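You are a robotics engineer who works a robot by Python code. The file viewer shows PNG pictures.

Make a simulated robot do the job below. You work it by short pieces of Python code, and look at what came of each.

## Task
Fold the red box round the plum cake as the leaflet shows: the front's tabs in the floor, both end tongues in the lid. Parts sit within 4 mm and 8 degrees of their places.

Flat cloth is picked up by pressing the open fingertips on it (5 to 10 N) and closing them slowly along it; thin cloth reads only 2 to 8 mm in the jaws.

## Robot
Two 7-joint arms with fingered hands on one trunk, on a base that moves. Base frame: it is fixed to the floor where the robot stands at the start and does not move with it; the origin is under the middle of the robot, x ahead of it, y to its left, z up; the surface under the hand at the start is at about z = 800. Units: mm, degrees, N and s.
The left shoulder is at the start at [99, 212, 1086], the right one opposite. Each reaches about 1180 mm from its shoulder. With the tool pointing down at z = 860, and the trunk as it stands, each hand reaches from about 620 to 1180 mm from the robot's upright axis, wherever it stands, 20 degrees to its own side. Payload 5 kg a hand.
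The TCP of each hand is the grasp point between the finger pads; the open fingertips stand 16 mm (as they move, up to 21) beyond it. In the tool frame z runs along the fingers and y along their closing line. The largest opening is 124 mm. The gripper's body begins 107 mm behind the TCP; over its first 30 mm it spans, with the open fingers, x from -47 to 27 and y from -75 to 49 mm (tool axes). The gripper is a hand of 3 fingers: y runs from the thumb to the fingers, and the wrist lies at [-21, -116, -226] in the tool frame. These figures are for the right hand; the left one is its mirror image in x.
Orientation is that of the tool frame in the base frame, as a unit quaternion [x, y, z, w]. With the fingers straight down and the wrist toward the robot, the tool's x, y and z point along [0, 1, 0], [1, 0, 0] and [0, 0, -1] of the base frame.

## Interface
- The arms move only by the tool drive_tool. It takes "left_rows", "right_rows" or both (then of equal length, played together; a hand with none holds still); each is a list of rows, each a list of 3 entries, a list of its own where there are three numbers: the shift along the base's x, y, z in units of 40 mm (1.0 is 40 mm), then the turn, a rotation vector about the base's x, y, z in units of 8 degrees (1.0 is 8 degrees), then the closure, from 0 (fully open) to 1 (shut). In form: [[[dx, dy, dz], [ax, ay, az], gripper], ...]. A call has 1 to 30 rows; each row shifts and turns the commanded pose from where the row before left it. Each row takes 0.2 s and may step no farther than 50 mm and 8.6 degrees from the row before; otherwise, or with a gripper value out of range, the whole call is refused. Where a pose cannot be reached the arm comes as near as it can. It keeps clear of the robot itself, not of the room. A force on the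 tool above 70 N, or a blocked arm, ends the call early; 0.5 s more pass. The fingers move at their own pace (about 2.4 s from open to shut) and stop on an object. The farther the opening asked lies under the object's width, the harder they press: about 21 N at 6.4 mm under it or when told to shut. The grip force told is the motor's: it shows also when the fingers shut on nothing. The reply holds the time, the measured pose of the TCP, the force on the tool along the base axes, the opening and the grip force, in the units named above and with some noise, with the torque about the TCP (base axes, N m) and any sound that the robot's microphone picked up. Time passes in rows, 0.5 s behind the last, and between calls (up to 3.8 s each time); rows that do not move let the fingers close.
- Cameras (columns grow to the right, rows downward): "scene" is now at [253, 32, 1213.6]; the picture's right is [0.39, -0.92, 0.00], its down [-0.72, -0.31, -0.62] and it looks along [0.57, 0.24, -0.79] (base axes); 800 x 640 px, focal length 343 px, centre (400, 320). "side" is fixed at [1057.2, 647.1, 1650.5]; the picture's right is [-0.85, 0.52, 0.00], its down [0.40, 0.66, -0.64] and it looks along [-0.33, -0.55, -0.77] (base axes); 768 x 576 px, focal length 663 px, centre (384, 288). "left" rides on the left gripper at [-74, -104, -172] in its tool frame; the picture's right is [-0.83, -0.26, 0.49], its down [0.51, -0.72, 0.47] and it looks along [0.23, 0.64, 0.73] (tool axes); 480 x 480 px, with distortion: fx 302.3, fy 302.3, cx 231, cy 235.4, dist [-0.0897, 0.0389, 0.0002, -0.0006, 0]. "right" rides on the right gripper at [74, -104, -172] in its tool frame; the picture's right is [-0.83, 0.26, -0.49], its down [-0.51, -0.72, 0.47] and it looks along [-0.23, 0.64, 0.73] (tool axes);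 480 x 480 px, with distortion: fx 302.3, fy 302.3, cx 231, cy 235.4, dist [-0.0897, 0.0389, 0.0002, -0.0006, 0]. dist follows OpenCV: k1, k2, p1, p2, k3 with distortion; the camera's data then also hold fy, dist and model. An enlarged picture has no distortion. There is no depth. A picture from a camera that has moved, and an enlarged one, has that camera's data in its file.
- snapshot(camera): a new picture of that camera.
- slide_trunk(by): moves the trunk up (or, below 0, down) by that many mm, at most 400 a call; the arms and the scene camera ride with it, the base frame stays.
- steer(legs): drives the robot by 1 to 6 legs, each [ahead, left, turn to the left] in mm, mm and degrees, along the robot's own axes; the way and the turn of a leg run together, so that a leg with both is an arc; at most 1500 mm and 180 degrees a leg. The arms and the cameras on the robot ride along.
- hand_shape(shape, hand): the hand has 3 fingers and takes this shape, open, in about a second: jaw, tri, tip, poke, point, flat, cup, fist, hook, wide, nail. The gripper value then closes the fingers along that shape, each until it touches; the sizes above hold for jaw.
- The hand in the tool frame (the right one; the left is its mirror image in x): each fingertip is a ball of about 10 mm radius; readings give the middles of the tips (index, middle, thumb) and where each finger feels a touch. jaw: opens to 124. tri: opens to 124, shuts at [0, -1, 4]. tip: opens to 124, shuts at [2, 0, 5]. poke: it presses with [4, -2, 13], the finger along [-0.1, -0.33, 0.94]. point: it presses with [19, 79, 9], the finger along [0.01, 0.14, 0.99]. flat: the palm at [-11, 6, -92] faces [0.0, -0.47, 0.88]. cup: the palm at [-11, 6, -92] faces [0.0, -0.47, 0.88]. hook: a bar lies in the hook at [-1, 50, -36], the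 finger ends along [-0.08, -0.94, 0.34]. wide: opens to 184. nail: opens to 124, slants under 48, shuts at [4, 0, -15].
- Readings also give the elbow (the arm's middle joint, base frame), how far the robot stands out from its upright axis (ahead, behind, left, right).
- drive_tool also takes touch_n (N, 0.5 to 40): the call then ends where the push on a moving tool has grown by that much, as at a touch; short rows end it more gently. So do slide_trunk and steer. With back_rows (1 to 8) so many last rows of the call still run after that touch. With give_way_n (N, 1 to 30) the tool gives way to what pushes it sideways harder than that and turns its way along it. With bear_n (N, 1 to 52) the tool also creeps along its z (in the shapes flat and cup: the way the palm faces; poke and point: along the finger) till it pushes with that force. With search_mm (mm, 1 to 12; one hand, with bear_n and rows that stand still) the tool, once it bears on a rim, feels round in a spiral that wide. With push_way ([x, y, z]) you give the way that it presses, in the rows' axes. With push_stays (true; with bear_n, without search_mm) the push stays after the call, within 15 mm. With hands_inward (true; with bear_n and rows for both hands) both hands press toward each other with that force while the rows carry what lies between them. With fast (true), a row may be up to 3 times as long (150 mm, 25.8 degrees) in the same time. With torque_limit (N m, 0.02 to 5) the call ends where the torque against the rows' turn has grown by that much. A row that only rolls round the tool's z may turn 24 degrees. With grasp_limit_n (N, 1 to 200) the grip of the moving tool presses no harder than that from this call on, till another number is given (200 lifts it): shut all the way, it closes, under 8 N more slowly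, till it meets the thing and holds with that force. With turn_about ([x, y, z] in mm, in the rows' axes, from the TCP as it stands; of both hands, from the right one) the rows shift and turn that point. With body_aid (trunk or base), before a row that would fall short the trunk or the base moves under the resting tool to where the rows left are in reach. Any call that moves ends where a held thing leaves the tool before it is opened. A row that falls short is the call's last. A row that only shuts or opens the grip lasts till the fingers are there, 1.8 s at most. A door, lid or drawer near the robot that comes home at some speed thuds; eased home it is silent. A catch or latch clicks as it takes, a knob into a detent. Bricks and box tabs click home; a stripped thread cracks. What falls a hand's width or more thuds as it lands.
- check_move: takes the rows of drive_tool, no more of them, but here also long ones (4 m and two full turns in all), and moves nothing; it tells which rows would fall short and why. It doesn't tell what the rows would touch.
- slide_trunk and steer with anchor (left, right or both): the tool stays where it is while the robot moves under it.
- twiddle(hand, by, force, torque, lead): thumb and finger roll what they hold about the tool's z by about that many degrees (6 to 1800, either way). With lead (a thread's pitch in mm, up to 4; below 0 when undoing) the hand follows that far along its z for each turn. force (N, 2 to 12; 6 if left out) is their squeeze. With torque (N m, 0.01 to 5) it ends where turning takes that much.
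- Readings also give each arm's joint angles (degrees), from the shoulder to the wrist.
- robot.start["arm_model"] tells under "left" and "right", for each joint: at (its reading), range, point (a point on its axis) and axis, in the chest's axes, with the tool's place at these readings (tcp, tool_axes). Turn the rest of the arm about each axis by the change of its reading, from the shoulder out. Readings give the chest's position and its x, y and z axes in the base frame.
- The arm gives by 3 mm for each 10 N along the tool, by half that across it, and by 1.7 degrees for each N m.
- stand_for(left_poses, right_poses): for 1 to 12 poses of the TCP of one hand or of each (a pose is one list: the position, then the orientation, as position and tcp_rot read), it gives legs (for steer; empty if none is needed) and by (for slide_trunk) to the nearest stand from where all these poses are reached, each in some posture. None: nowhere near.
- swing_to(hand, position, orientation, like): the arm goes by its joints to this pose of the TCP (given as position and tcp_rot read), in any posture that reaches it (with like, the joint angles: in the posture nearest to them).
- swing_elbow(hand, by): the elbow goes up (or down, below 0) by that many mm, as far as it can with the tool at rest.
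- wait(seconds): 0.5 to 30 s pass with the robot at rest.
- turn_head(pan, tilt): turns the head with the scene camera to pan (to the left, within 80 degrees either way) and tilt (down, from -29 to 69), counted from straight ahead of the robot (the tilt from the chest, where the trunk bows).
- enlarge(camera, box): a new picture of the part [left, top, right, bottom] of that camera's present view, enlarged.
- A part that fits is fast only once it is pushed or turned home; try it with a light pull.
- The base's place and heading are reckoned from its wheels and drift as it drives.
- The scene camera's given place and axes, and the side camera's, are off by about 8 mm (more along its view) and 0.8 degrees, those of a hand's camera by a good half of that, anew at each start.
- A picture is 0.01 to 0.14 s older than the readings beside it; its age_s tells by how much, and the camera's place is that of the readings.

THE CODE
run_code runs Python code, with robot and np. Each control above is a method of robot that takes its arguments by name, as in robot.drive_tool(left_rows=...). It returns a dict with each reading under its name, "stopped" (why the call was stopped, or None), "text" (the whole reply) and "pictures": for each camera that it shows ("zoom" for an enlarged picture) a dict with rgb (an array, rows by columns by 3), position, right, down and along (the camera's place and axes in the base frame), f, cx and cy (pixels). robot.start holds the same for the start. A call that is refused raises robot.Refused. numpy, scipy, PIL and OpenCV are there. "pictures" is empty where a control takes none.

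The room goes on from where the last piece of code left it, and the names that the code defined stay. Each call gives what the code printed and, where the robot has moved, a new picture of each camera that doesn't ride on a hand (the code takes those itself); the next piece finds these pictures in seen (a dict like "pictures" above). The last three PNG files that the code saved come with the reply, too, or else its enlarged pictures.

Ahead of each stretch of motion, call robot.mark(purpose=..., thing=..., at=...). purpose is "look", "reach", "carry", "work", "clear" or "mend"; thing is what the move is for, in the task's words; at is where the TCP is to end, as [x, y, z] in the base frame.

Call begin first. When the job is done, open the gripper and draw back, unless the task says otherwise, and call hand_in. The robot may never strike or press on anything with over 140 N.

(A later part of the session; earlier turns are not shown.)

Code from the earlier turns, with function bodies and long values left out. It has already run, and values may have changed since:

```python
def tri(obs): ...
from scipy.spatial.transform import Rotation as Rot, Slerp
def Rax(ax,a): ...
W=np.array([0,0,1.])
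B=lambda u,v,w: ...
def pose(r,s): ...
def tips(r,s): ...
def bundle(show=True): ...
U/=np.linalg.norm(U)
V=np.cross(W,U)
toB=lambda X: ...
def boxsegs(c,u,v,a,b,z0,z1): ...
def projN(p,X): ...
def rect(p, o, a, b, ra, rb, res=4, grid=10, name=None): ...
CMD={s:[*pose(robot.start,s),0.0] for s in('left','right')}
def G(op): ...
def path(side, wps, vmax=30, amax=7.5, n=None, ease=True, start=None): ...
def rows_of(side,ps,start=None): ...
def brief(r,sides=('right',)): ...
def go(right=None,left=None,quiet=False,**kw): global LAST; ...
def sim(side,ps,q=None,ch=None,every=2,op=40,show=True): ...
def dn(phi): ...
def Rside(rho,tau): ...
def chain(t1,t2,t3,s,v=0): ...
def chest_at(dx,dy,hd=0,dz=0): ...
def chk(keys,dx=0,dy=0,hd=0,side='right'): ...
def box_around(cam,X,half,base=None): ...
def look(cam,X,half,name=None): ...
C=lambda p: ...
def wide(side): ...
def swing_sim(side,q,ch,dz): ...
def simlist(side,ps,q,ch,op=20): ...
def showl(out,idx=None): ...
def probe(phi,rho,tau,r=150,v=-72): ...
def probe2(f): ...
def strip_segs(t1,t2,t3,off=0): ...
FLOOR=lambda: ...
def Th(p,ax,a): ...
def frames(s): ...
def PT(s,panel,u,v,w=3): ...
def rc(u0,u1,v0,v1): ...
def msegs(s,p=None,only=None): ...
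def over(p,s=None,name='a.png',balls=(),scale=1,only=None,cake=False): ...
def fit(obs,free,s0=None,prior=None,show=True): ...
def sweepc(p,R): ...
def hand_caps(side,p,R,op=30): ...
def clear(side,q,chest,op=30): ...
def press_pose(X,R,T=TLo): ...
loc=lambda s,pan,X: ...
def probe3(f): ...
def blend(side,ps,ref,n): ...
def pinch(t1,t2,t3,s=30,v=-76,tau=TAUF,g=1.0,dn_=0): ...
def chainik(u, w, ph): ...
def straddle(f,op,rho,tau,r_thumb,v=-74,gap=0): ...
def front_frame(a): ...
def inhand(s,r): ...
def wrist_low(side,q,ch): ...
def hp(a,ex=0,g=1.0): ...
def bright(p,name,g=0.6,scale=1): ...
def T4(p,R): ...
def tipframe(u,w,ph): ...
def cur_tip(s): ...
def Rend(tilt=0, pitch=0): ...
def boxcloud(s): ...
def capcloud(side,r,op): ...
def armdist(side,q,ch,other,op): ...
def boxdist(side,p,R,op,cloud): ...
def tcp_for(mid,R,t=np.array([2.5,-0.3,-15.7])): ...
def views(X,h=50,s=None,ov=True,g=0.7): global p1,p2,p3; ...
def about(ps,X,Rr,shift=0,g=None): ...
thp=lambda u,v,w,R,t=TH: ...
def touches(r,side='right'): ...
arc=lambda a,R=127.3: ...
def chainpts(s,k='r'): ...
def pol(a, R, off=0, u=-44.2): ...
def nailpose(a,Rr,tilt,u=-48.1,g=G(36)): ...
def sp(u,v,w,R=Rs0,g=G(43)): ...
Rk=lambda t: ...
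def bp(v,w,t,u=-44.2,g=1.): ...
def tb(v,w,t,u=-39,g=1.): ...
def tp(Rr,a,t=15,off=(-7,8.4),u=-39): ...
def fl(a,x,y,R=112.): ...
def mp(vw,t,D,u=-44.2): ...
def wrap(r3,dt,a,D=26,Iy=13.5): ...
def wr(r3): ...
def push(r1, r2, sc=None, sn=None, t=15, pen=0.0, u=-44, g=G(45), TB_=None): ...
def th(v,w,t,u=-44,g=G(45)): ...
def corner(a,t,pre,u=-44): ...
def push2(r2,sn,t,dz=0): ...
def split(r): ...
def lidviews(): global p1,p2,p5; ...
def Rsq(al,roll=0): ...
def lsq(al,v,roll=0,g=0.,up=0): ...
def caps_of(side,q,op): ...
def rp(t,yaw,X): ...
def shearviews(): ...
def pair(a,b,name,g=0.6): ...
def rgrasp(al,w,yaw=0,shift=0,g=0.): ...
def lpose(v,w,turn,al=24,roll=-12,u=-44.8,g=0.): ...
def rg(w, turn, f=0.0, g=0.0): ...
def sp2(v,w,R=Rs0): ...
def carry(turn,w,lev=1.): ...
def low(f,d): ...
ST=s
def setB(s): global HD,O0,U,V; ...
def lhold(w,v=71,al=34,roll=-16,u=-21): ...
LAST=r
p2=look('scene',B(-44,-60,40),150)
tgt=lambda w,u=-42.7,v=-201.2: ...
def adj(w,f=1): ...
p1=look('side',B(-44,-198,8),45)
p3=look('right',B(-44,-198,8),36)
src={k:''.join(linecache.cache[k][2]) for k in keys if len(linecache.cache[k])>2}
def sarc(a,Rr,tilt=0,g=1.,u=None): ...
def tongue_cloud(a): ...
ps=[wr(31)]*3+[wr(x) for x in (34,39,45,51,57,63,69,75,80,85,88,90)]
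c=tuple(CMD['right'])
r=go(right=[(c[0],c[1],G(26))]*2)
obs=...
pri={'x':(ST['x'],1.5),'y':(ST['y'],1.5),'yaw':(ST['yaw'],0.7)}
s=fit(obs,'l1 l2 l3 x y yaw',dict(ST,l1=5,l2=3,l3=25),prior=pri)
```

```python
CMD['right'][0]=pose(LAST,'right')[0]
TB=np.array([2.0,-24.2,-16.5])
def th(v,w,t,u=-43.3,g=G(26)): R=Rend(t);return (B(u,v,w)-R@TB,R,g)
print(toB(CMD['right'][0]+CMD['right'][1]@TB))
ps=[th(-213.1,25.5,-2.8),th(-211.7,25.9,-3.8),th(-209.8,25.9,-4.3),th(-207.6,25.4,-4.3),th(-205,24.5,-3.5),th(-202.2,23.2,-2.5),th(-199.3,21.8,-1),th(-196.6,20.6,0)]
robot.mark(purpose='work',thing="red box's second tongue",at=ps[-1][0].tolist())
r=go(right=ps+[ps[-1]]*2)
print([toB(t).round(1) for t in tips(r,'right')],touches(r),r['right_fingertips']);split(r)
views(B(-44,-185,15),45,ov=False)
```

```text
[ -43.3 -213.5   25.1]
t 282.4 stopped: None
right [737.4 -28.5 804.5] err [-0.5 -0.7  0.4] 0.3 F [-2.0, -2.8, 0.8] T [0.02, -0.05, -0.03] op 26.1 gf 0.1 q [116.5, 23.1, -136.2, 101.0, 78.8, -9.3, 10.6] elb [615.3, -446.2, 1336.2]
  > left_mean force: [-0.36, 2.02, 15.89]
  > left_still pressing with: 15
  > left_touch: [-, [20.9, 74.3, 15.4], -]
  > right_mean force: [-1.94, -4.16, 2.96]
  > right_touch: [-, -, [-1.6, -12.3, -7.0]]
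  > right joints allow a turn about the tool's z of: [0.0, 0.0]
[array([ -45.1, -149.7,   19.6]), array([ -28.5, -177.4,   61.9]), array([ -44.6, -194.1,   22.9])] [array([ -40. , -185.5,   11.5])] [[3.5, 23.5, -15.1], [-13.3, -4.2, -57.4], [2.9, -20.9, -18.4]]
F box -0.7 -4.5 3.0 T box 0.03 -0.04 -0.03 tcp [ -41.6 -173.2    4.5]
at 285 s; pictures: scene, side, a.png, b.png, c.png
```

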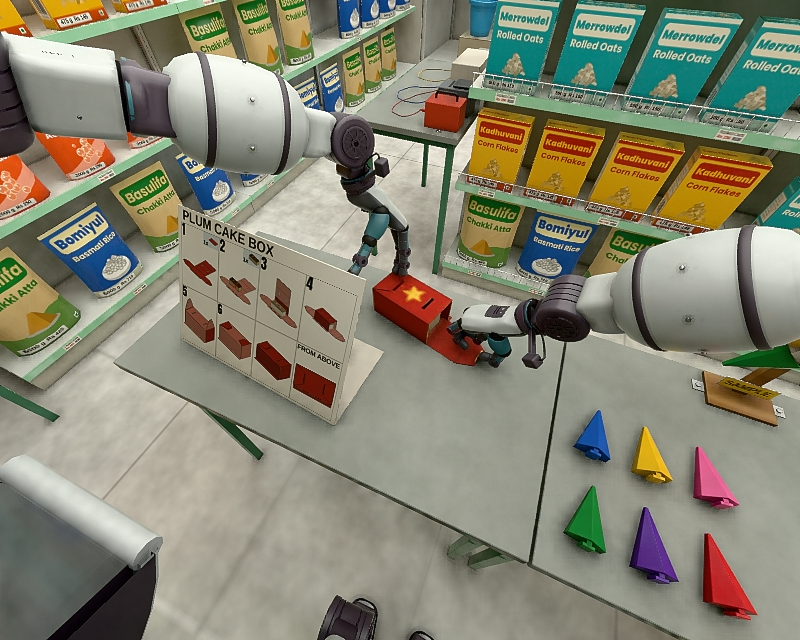

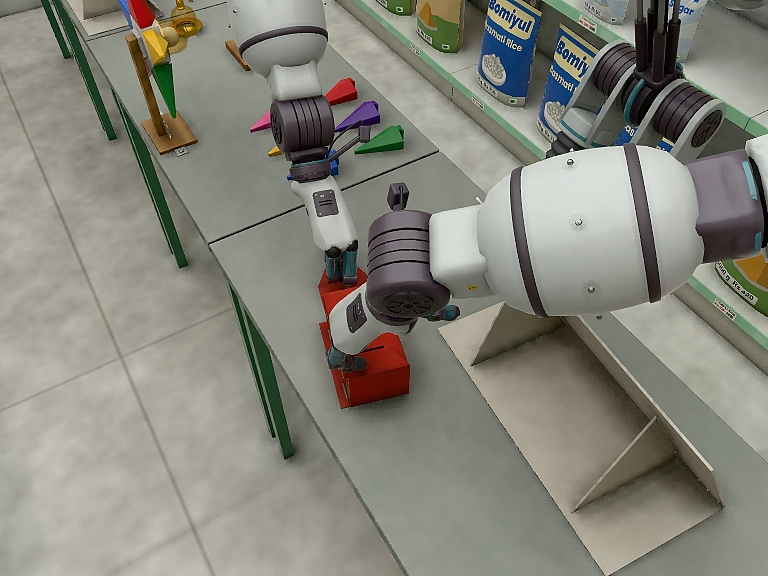

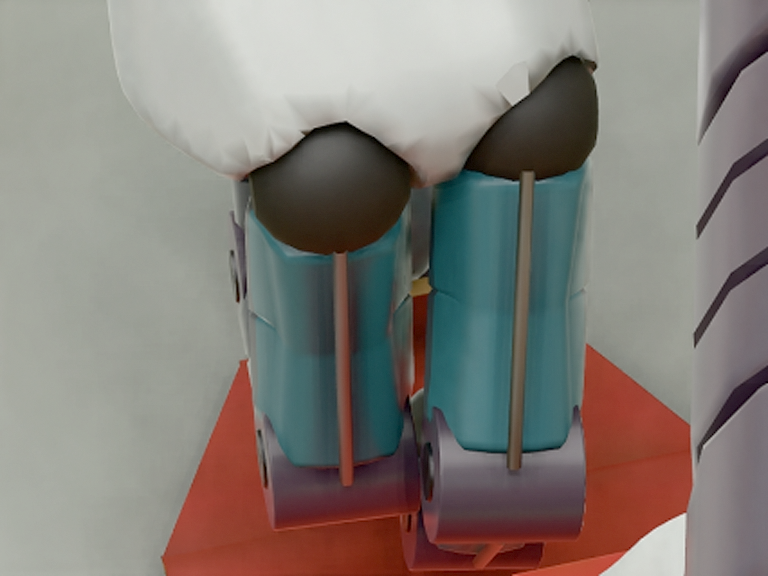

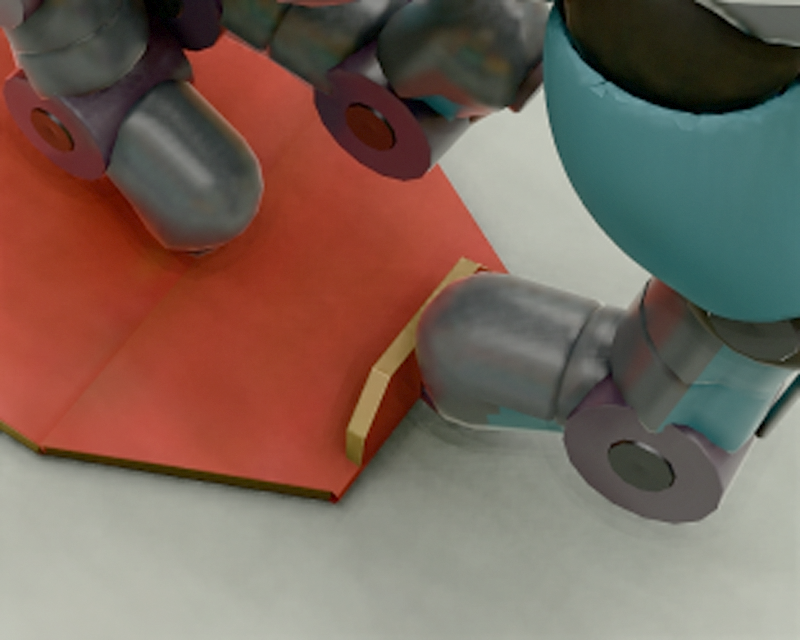

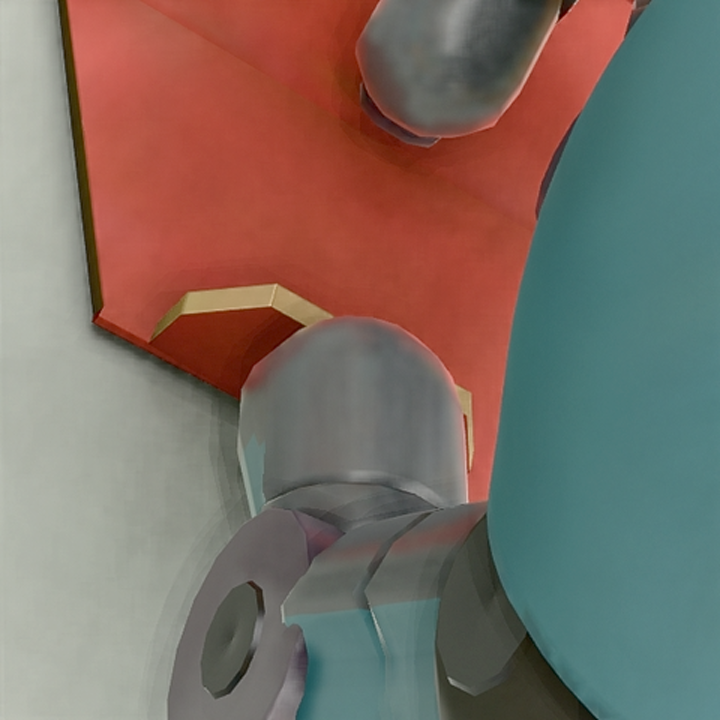

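```python
ps=[th(-195.0,20.1,0),th(-193.0,19.1,0.3),th(-191.1,17.7,0.6),th(-189.6,16,1),th(-188.5,14.3,1.3),th(-188,13,1.5)]
robot.mark(purpose='work',thing="red box's second tongue",at=ps[-1][0].tolist())
r=go(right=ps+[ps[-1]]*2)
print([toB(t).round(1) for t in tips(r,'right')],touches(r),r['right_fingertips']);split(r)
views(B(-44,-185,15),45,ov=False)
```

```text
t 287.1 stopped: None
right [739.6 -21.6 798.2] err [-0.8 -2.4  1.1] 0.3 F [-0.1, -0.3, 2.1] T [-0.1, 0.01, 0.0] op 26.1 gf 0.1 q [108.6, 28.0, -125.8, 99.8, 79.9, -15.8, 2.4] elb [598.5, -477.5, 1283.3]
  > left_mean force: [-0.78, 2.22, 14.27]
  > left_still pressing with: 15
  > left_touch: [-, [22.3, 74.2, 15.2], -]
  > right_mean force: [0.06, -1.28, 2.01]
  > right_touch: [-, -, [-2.0, -13.6, -7.6]]
  > right joints allow a turn about the tool's z of: [0.0, 0.0]
[array([ -44.9, -142.9,   14. ]), array([ -27.9, -171.8,   55.4]), array([ -44.1, -188.5,   15.2])] [array([ -39.3, -179.7,    5.4])] [[3.5, 23.5, -15.1], [-13.3, -4.2, -57.4], [2.9, -22.1, -17.7]]
F box 0.4 -1.2 2.0 T box -0.1 -0.02 0.0 tcp [ -41.4 -165.9   -1.8]
at 290 s; pictures: scene, side, a.png, b.png, c.png
```

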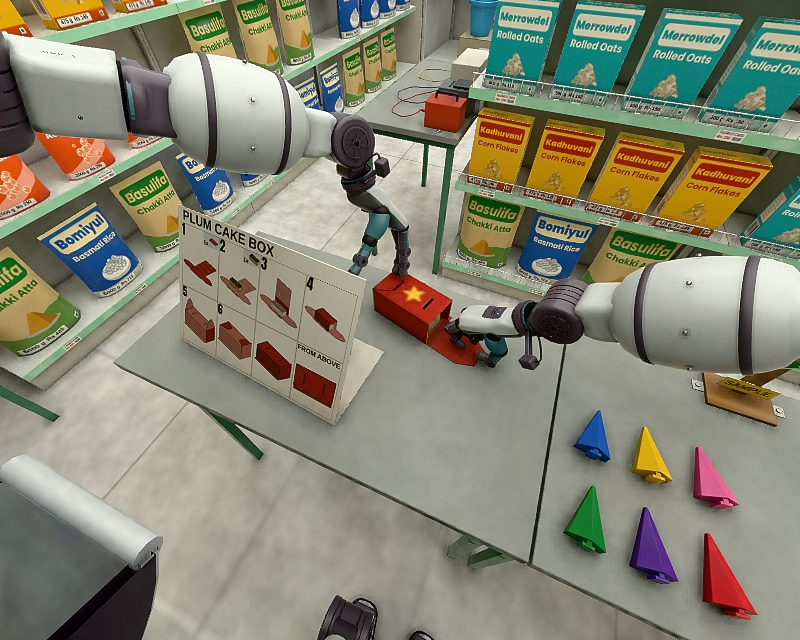

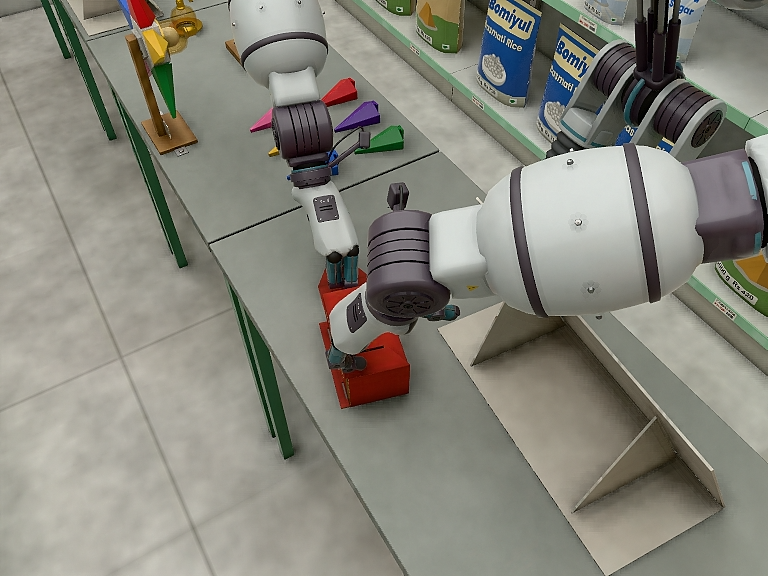

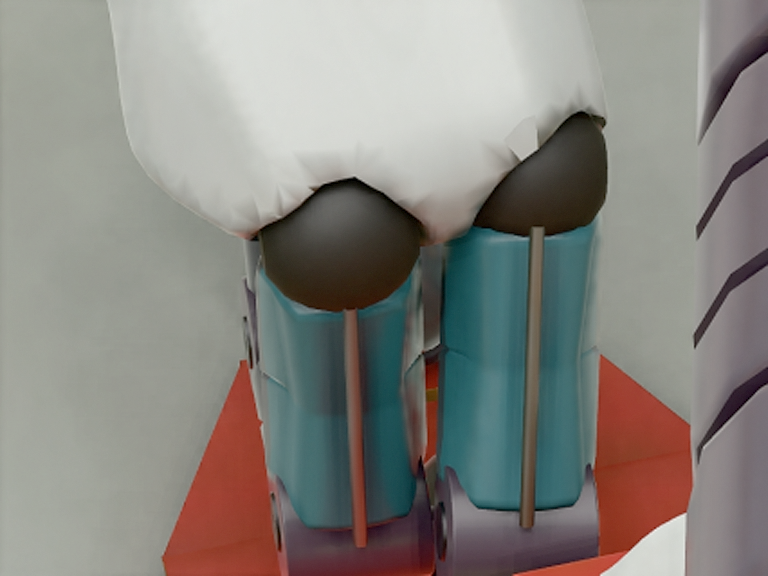

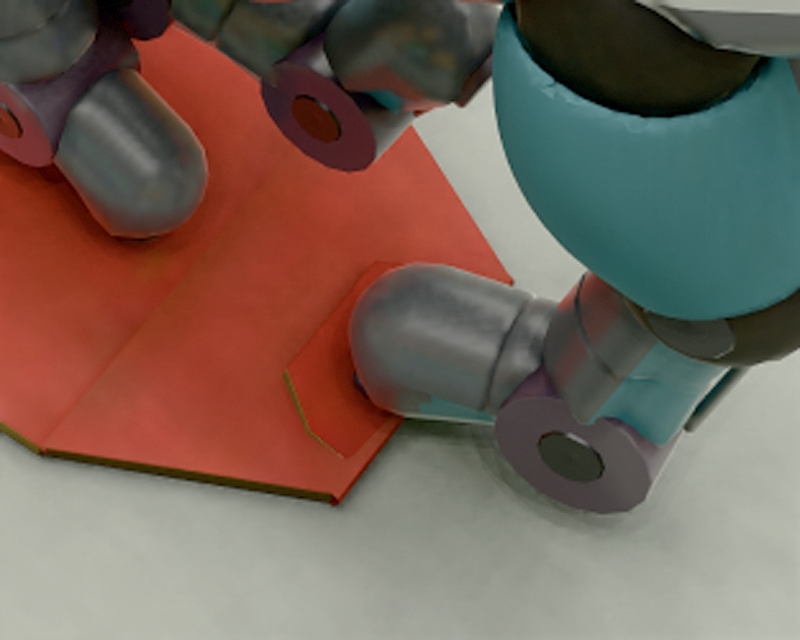

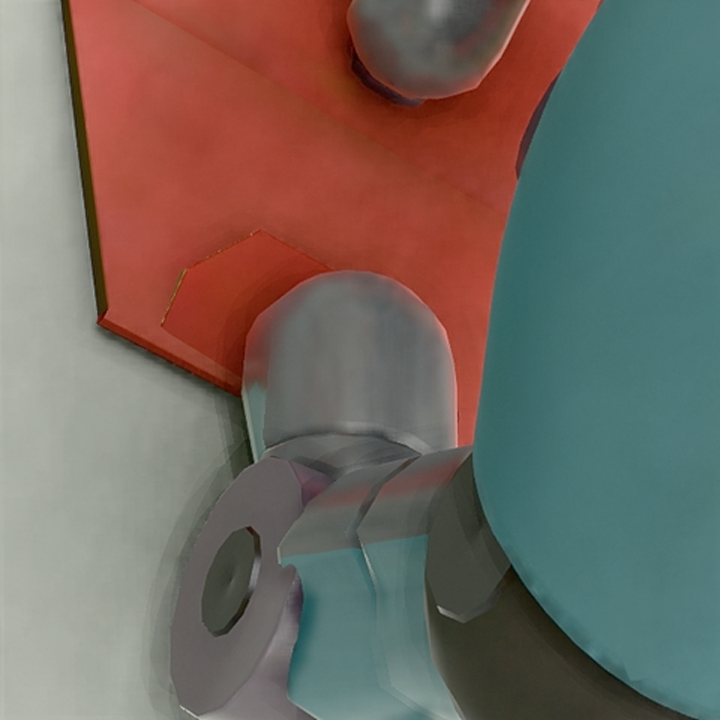

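```python
ps=[th(-187.5,12,1.9),th(-187.2,11.2,2.3)]
robot.mark(purpose='work',thing="red box's second tongue",at=ps[-1][0].tolist())
r=go(right=ps+[ps[-1]]*2)
print([toB(t).round(1) for t in tips(r,'right')],touches(r),r['right_fingertips']);split(r)
pz=look('right',B(-44,-185,15),36);bright(pz,'d.png',0.7,1)
ps=[th(-188,14.3,-0.3),th(-190,17.7,-3.3),th(-193.3,20,-5.5),th(-198,21,-6.5),th(-203,21,-6.5),th(-206,21,-6.5)]
robot.mark(purpose='work',thing="red box's second tongue",at=ps[-1][0].tolist())
r=go(right=ps+[ps[-1]]*1)
print([toB(t).round(1) for t in tips(r,'right')],touches(r),r['right_fingertips'])
views(B(-44,-185,15),45,ov=False);bright(pz,'a.png',0.7,1)
```

```text
t 291.4 stopped: None
right [740.4 -19.2 798.3] err [-0.2 -1.   2.6] 0.3 F [-0.7, -1.4, 9.4] T [-0.12, 0.01, 0.0] op 27.4 gf 0.1 q [105.9, 29.6, -121.8, 99.8, 78.4, -18.3, 1.2] elb [596.7, -491.8, 1261.0]
  > left_mean force: [0.09, 2.35, 14.52]
  > left_still pressing with: 15
  > left_touch: [-, [22.5, 74.8, 15.1], -]
  > right_mean force: [-0.77, -1.15, 8.51]
  > right_touch: [-, -, [-3.0, -14.9, -5.8]]
  > right joints allow a turn about the tool's z of: [0.0, 0.0]
[array([ -45.4, -141. ,   14. ]), array([ -28.1, -169.9,   55.5]), array([ -45.2, -187.1,   13.6])] [array([ -38.2, -178.5,    3.5])] [[4.0, 23.0, -14.8], [-13.3, -4.2, -57.4], [4.0, -23.1, -16.3]]
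F box -0.4 -1.3 8.5 T box -0.12 -0.02 0.0 tcp [ -41.2 -163.4   -1.7]
t 294.1 stopped: None
right [733.4 -40.8 802.3] err [-1.3 -2.   0.4] 0.4 F [-0.2, -0.3, 0.3] T [0.0, -0.01, -0.01] op 26.8 gf 0.0 q [108.8, 28.2, -123.2, 100.7, 80.5, -26.3, 2.2] elb [598.8, -480.6, 1281.8]
  > left_still pressing with: 15
  > left_touch: [-, [21.2, 74.6, 14.8], -]
  > right_touch: [[8.8, 19.3, -5.2], -, -]
  > right joints allow a turn about the tool's z of: [0.0, 0.0]
[array([ -46.6, -162.1,   15.8]), array([ -28.7, -184.1,   59.8]), array([ -45.2, -208.8,   20.1])] [array([ -50.8, -166.4,    5.4])] [[4.6, 22.4, -16.0], [-13.3, -4.2, -57.4], [3.2, -24.5, -15.3]]
at 296 s; pictures: scene, side, b.png, c.png, a.png
```

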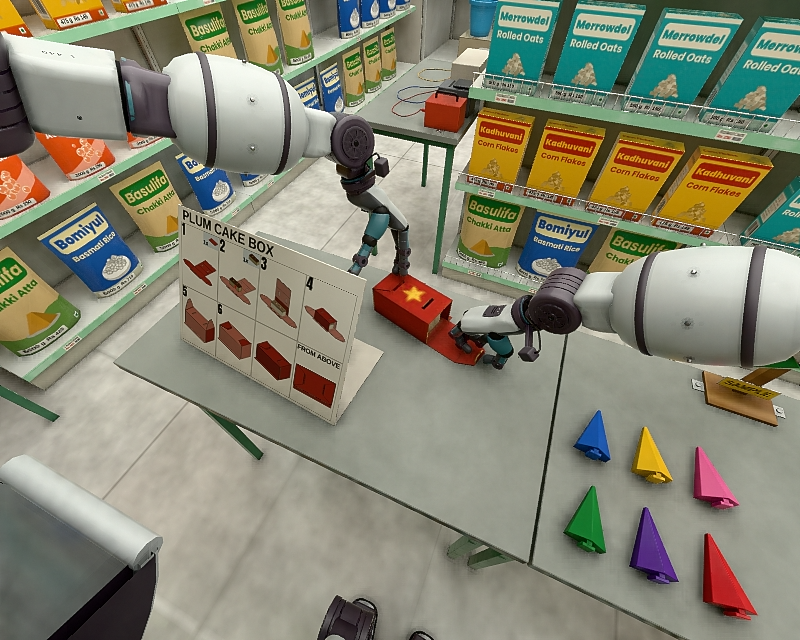

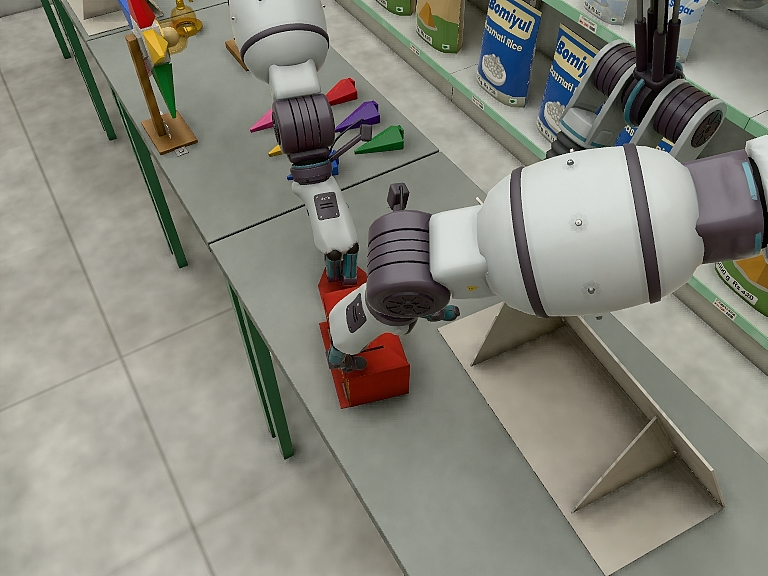

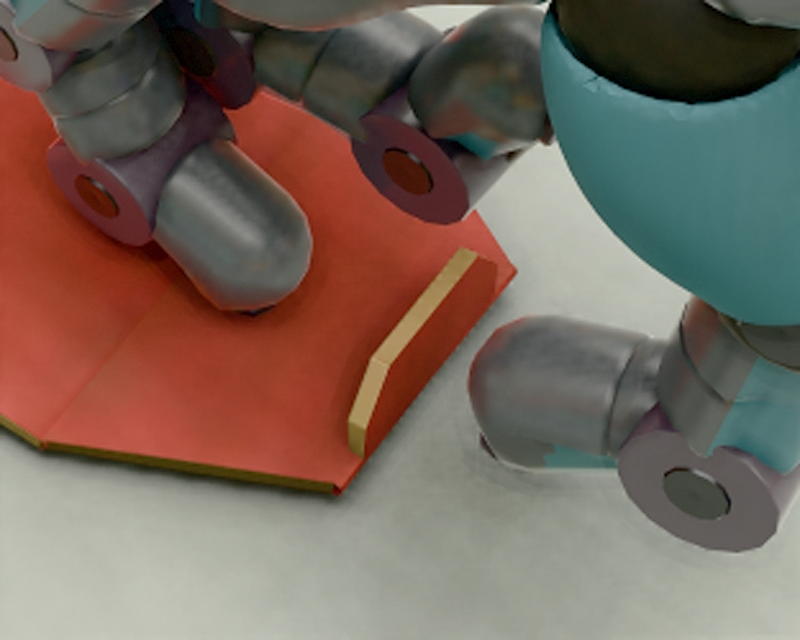

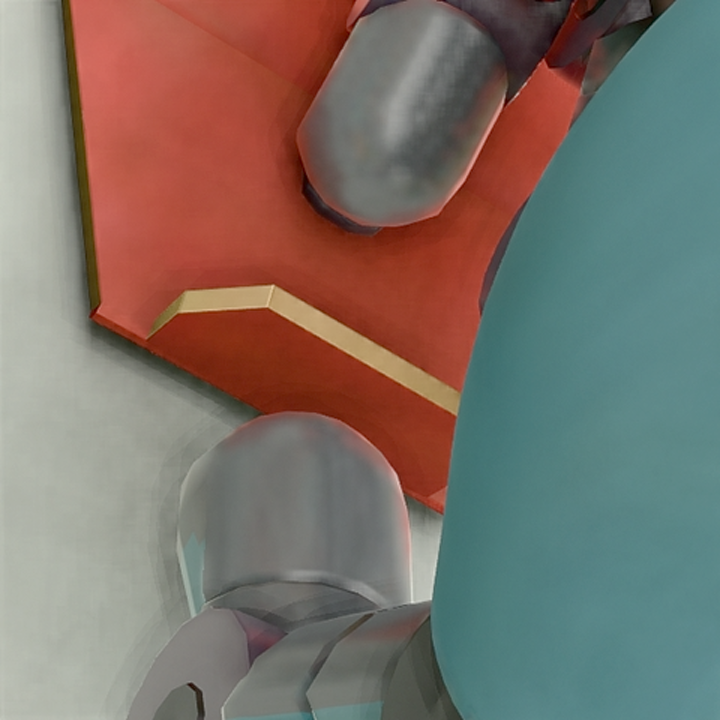

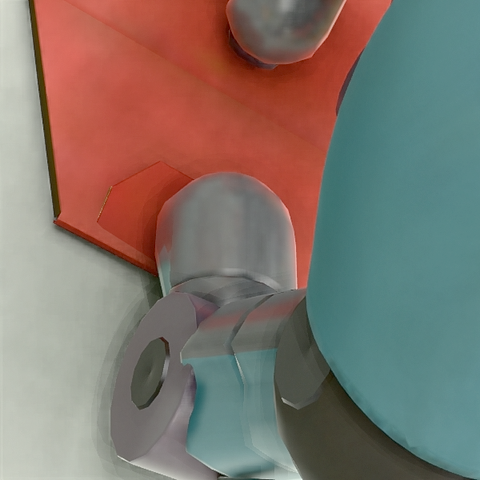

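```python
obs=[(p2,(44,440),'endl',(0,155,3)),(p2,(335,483),'flapl',(-20.5,192,3)),(p2,(338,494),'flapl',(-20.5,192,0)),(p2,(372,356),'tonguel',(-32.2,207.3,3)),(p2,(386,364),'tonguel',(-32.2,207.3,0)),(p2,(349,419),'tonguel',(-26,199,3)),(p2,(364,428),'tonguel',(-26,199,0)),(p2,(463,248),'tonguel',(-56.2,207.3,3)),(p2,(478,255),'tonguel',(-56.2,207.3,0)),(p2,(516,270),'flapl',(-68,192,3)),
(p3,(100/1.5,305/1.5),'flapl',(-20.5,192,3)),(p3,(91/1.5,317/1.5),'flapl',(-20.5,192,0)),(p3,(273/1.5,286/1.5),'tonguel',(-32.2,207.3,3)),(p3,(270/1.5,307/1.5),'tonguel',(-32.2,207.3,0)),(p3,(185/1.5,291/1.5),'tonguel',(-26,199,3)),(p3,(179/1.5,312/1.5),'tonguel',(-26,199,0))]
pri={'x':(ST['x'],2),'y':(ST['y'],2),'yaw':(ST['yaw'],0.7),'l1':(1,1.5),'l2':(2,3)}
s=fit(obs,'l1 l2 l3 x y yaw',dict(ST,l1=1,l2=2,l3=100),prior=pri)
s_a=fit(obs[:10],'l1 l2 l3 x y yaw',s,prior=pri);s_b=fit(obs[10:],'l1 l2 l3 x y yaw',s,prior=pri)
print(chainpts(s,'l'),toB(PT(s,'tonguel',-44.2,192,1.5)),toB(PT(s,'endl',-44.2,80,1.5)))
for p,n in((p2,'b'),(p3,'c')):
    q_=dict(p);q_['rgb']=255*(p['rgb']/255.)**0.7
    over(q_,s,n+'.png',scale=1.5 if p is p3 else 1,balls=tips(LAST,'right')[[0,2]])
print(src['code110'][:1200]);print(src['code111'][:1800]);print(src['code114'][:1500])
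```

```text
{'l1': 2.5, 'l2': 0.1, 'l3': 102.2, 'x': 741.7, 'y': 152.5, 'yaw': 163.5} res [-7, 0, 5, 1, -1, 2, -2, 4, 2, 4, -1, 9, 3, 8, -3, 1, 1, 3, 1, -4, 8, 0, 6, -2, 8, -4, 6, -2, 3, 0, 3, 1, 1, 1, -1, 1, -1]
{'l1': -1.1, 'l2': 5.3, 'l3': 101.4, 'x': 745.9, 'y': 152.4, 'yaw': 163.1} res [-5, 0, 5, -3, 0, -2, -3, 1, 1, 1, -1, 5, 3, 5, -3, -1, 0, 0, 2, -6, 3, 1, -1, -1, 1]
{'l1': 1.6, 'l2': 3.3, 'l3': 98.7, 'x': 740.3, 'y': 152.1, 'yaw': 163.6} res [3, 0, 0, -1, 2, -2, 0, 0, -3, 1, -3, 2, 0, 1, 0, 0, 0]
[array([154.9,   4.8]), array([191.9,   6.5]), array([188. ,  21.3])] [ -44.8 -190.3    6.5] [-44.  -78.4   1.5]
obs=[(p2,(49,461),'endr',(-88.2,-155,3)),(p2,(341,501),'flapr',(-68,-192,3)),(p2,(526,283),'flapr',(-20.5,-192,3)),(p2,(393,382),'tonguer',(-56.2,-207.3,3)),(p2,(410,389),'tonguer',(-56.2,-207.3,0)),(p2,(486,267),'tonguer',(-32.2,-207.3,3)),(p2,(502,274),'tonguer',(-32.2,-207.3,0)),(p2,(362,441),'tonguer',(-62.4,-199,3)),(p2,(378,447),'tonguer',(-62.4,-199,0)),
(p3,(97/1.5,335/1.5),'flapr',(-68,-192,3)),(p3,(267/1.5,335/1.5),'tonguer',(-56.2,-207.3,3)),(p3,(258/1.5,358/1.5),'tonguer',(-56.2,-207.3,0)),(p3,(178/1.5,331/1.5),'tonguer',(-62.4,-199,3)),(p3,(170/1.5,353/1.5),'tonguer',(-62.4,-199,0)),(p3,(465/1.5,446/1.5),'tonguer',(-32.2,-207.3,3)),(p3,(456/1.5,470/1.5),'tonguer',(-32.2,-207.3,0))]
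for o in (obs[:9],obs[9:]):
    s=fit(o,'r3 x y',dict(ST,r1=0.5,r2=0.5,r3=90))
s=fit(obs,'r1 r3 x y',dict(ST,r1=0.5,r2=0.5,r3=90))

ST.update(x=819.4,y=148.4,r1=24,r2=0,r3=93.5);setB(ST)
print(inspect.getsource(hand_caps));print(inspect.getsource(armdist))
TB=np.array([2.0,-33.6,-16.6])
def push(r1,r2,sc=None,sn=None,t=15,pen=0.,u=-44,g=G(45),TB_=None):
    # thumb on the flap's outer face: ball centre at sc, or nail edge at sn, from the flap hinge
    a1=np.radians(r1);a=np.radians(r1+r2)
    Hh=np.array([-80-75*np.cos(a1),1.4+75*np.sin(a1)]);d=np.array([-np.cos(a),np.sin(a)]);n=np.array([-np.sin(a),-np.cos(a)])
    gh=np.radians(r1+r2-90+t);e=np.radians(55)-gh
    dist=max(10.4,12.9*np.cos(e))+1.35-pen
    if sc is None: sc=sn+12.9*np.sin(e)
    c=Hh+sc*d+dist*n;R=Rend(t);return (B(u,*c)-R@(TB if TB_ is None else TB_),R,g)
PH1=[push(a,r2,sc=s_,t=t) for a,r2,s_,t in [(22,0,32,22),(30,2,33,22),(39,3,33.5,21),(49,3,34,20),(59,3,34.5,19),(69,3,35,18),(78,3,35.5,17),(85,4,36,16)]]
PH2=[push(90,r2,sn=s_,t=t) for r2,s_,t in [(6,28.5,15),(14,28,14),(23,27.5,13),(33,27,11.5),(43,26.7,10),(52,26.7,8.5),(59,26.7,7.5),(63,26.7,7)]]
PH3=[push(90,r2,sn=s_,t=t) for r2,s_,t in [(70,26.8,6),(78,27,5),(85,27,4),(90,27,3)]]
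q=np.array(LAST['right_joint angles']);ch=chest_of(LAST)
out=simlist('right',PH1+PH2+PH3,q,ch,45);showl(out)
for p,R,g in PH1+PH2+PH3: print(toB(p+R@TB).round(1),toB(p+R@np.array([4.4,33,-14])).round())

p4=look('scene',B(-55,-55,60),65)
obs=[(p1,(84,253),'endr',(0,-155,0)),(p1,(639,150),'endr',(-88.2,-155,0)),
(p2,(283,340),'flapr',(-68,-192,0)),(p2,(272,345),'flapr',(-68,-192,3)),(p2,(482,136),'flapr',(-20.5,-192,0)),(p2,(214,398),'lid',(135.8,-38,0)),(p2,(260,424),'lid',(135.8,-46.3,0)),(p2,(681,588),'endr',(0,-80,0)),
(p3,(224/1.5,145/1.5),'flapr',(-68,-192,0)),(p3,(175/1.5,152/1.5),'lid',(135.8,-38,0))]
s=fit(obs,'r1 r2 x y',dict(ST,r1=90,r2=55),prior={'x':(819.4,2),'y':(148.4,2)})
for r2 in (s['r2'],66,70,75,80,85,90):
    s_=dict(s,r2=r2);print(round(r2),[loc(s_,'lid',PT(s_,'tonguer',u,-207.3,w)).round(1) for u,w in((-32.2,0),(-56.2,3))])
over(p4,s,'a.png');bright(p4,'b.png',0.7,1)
at 296 s; pictures: b.png, c.png
```

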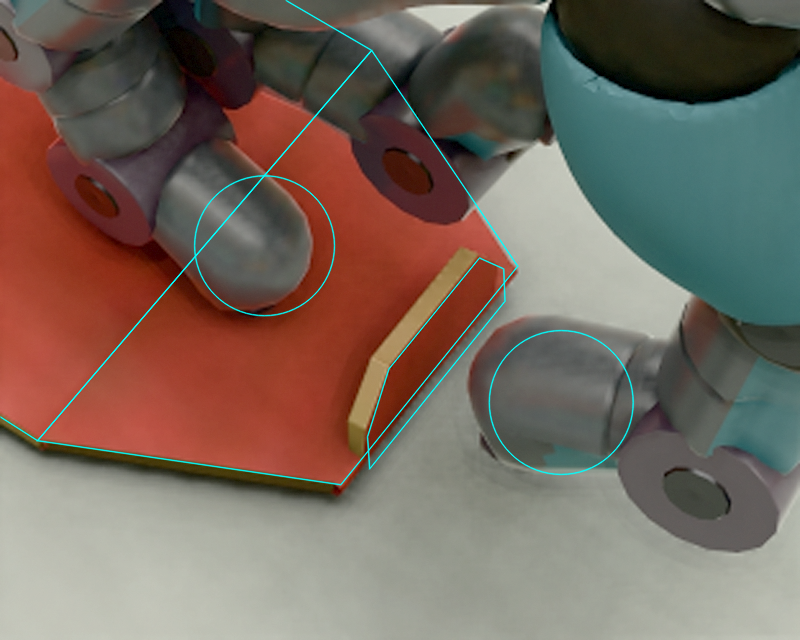

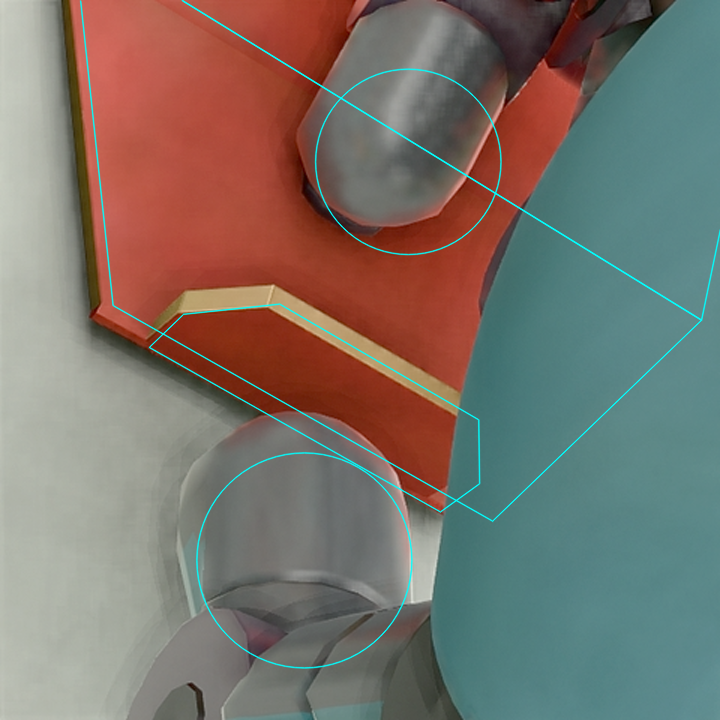

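```python
r=robot.wait(seconds=0.5);LAST=r
print(pose(r,'right')[0],CMD['right'][0],[toB(t).round(1) for t in tips(r,'right')],touches(r),r['right_fingertips'],r['right_joint angles'])
p2=look('scene',B(-44,-178,10),32);p3=look('right',B(-52,-180,10),30)
bright(p2,'b.png',0.7,1);bright(p3,'c.png',0.7,1.5)
```

```text
[733.4 -40.7 802.2] [734.7 -38.8 801.9] [array([ -45.9, -161.2,   13.7]), array([ -28.8, -184. ,   59.7]), array([ -45.2, -208.7,   20. ])] [array([ -50.7, -168.2,    4.9])] [[3.8, 23.4, -14.1], [-13.3, -4.2, -57.4], [3.2, -24.5, -15.3]] [108.8, 28.2, -123.2, 100.6, 80.6, -26.3, 2.2]
at 298 s; pictures: scene, side, b.png, c.png
```

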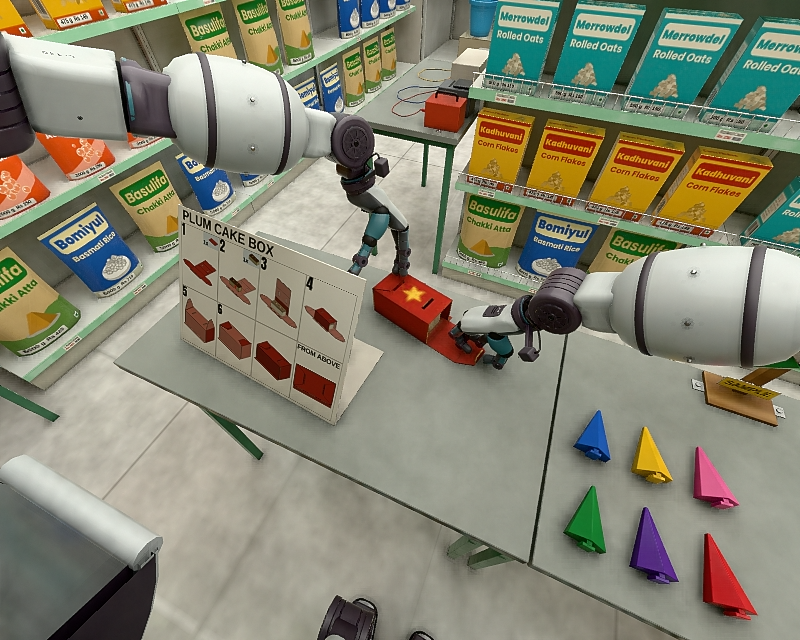

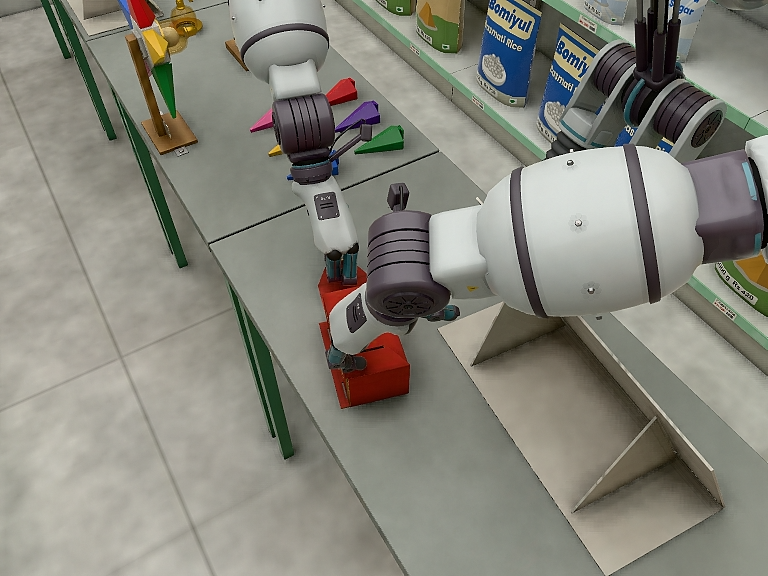

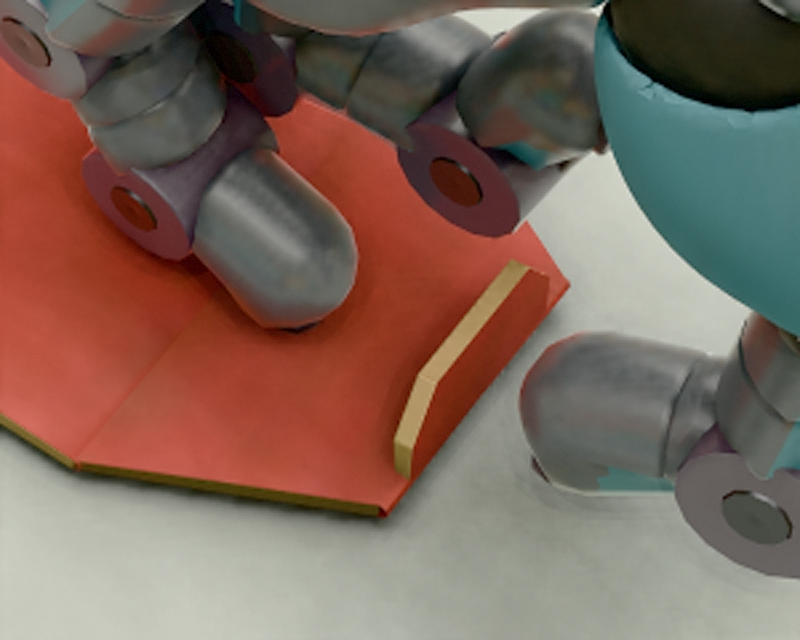

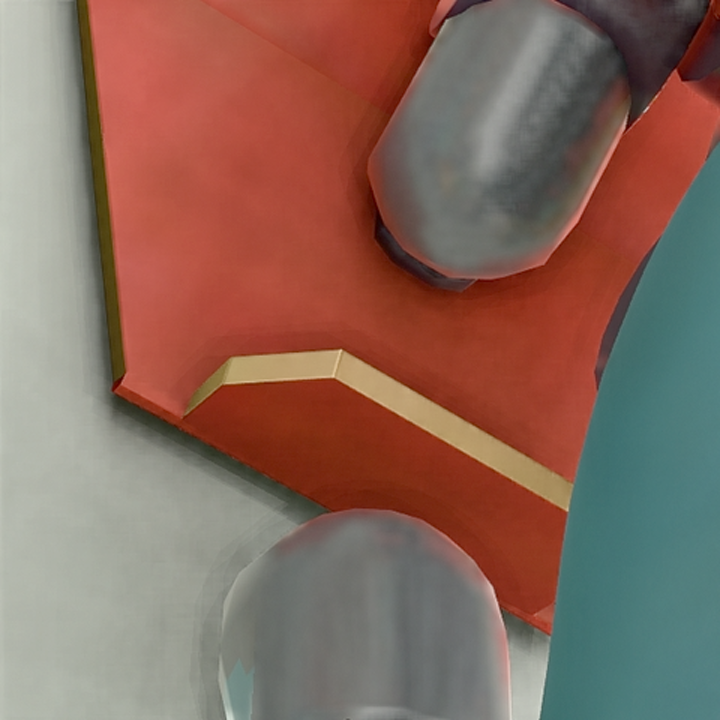

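```python
o2=[(p2,(78,462),'endl',(0,155,3)),(p2,(381,507),'flapl',(-20.5,192,3)),(p2,(383,519),'flapl',(-20.5,192,0)),(p2,(419,375),'tonguel',(-32.2,207.3,3)),(p2,(436,383),'tonguel',(-32.2,207.3,0)),(p2,(394,440),'tonguel',(-26,199,3)),(p2,(411,448),'tonguel',(-26,199,0)),(p2,(513,261),'tonguel',(-56.2,207.3,3)),(p2,(529,268),'tonguel',(-56.2,207.3,0)),(p2,(569,283),'flapl',(-68,192,3))]
o3=[(p3,(124/1.5,374/1.5),'flapl',(-20.5,192,3)),(p3,(113/1.5,390/1.5),'flapl',(-20.5,192,0)),(p3,(341/1.5,350/1.5),'tonguel',(-32.2,207.3,3)),(p3,(335/1.5,378/1.5),'tonguel',(-32.2,207.3,0)),(p3,(231/1.5,357/1.5),'tonguel',(-26,199,3)),(p3,(223/1.5,384/1.5),'tonguel',(-26,199,0))]
for o in (o2,o3):
    for l2 in (0,3): s_=fit(o,'l3 x y',dict(ST,l1=1.5,l2=l2,l3=100));print(toB(PT(s_,'tonguel',-44.2,192,1.5)).round(1))
s_=fit(o2,'l2 l3 x y',dict(ST,l1=1.5,l2=2,l3=100))
print(toB(tri([(C(p2),285,256),(C(p3),480/1.5,170/1.5)])[0]),toB(tri([(C(p2),596,408),(C(p3),366/1.5,648/1.5)])[0]),toB(tri([(C(p2),381,507),(C(p3),124/1.5,374/1.5)])[0]),toB(tri([(C(p2),419,375),(C(p3),341/1.5,350/1.5)])[0]))
```

```text
{'l3': 103.5, 'x': 741.9, 'y': 152.6} res [-4, -3, 6, -2, 1, -2, -2, 1, 0, 2, 1, 6, 4, 7, -4, 0, 0, 1, 0, -6]
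[ -43.2 -189.8    4.4]
{'l3': 99.8, 'x': 740.8, 'y': 152.7} res [-8, 3, 5, -3, 1, -3, -2, 0, 1, 1, 1, 5, 3, 6, -3, -2, 1, 0, -1, -8]
[ -44.4 -190.     6.4]
{'l3': 101.5, 'x': 740.3, 'y': 153.4} res [4, 1, 2, -3, 1, -1, 0, -1, -4, 1, -4, 2]
[ -45.1 -189.5    4.4]
{'l3': 98.4, 'x': 739.4, 'y': 152.6} res [4, 0, 1, -2, 1, -1, 0, 0, -4, 1, -5, 3]
[ -45.7 -190.5    6.4]
{'l2': 1.3, 'l3': 102.0, 'x': 741.4, 'y': 152.6} res [-6, -1, 6, -2, 1, -2, -2, 1, 0, 1, 1, 6, 3, 7, -3, -1, 0, 1, -1, -6]
[ -48.8 -160.1   15.2] [ -48.1 -207.    23.7] [ -69.4 -190.1    7.9] [ -57.4 -185.6   21.6]
at 298 s; pictures: none, as the robot has not moved
```

```python
c=tuple(CMD['right']);Xi=c[0]+c[1]@np.array([4,23.2,-14.8]);print(toB(Xi))
ps=[about(c,Xi,Rax(U,a),shift=-dv*V+dw*W) for a,dv,dw in [(2,4,0.5),(5,10,1.2),(7.5,15.5,1.6),(9,19,1.6),(9.5,21.2,1.4),(9.5,22.3,1.3)]]
print([toB(p+R@TB).round(1) for p,R,g in ps])
robot.mark(purpose='mend',thing="red box's second tongue",at=ps[-1][0].tolist())
r=go(right=ps+[ps[-1]]*2)
print([toB(t).round(1) for t in tips(r,'right')],touches(r),r['right_fingertips']);split(r)
p2=look('scene',B(-44,-178,10),32);p3=look('right',B(-52,-186,10),30)
bright(p2,'b.png',0.7,1);bright(p3,'c.png',0.7,1.5)
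```

```text
[ -45.3 -159.1   13.9]
[array([ -43.3, -210.2,   19.9]), array([ -43.3, -216.4,   18.1]), array([ -43.3, -222. ,   16.4]), array([ -43.3, -225.5,   15.2]), array([ -43.3, -227.7,   14.6]), array([ -43.3, -228.8,   14.5])]
t 299.9 stopped: None
right [728.  -58.9 800.1] err [-1.1 -0.9  0.8] 0.4 F [-0.5, 1.7, 0.0] T [-0.01, -0.01, 0.04] op 26.8 gf 0.0 q [106.3, 34.6, -123.0, 103.0, 80.2, -16.4, -3.2] elb [574.9, -529.0, 1265.4]
  > left_mean force: [-0.69, 1.22, 15.13]
  > left_still pressing with: 15
  > left_touch: [-, [20.8, 75.4, 14.9], -]
  > right_mean force: [0.47, 0.83, 0.19]
  > right_touch: [[4.0, 14.9, -13.7], -, -]
  > right joints allow a turn about the tool's z of: [0.0, 0.0]
[array([ -46.8, -183.3,   16.8]), array([ -28.8, -212.5,   57.2]), array([ -45.3, -230.3,   13.9])] [array([ -46.2, -190.9,   14.6])] [[4.6, 22.6, -15.4], [-13.3, -4.2, -57.4], [3.2, -24.5, -15.3]]
F box 0.2 0.9 0.2 T box -0.01 -0.01 0.04 tcp [ -42.2 -205.     0.1]
at 301 s; pictures: scene, side, b.png, c.png
```

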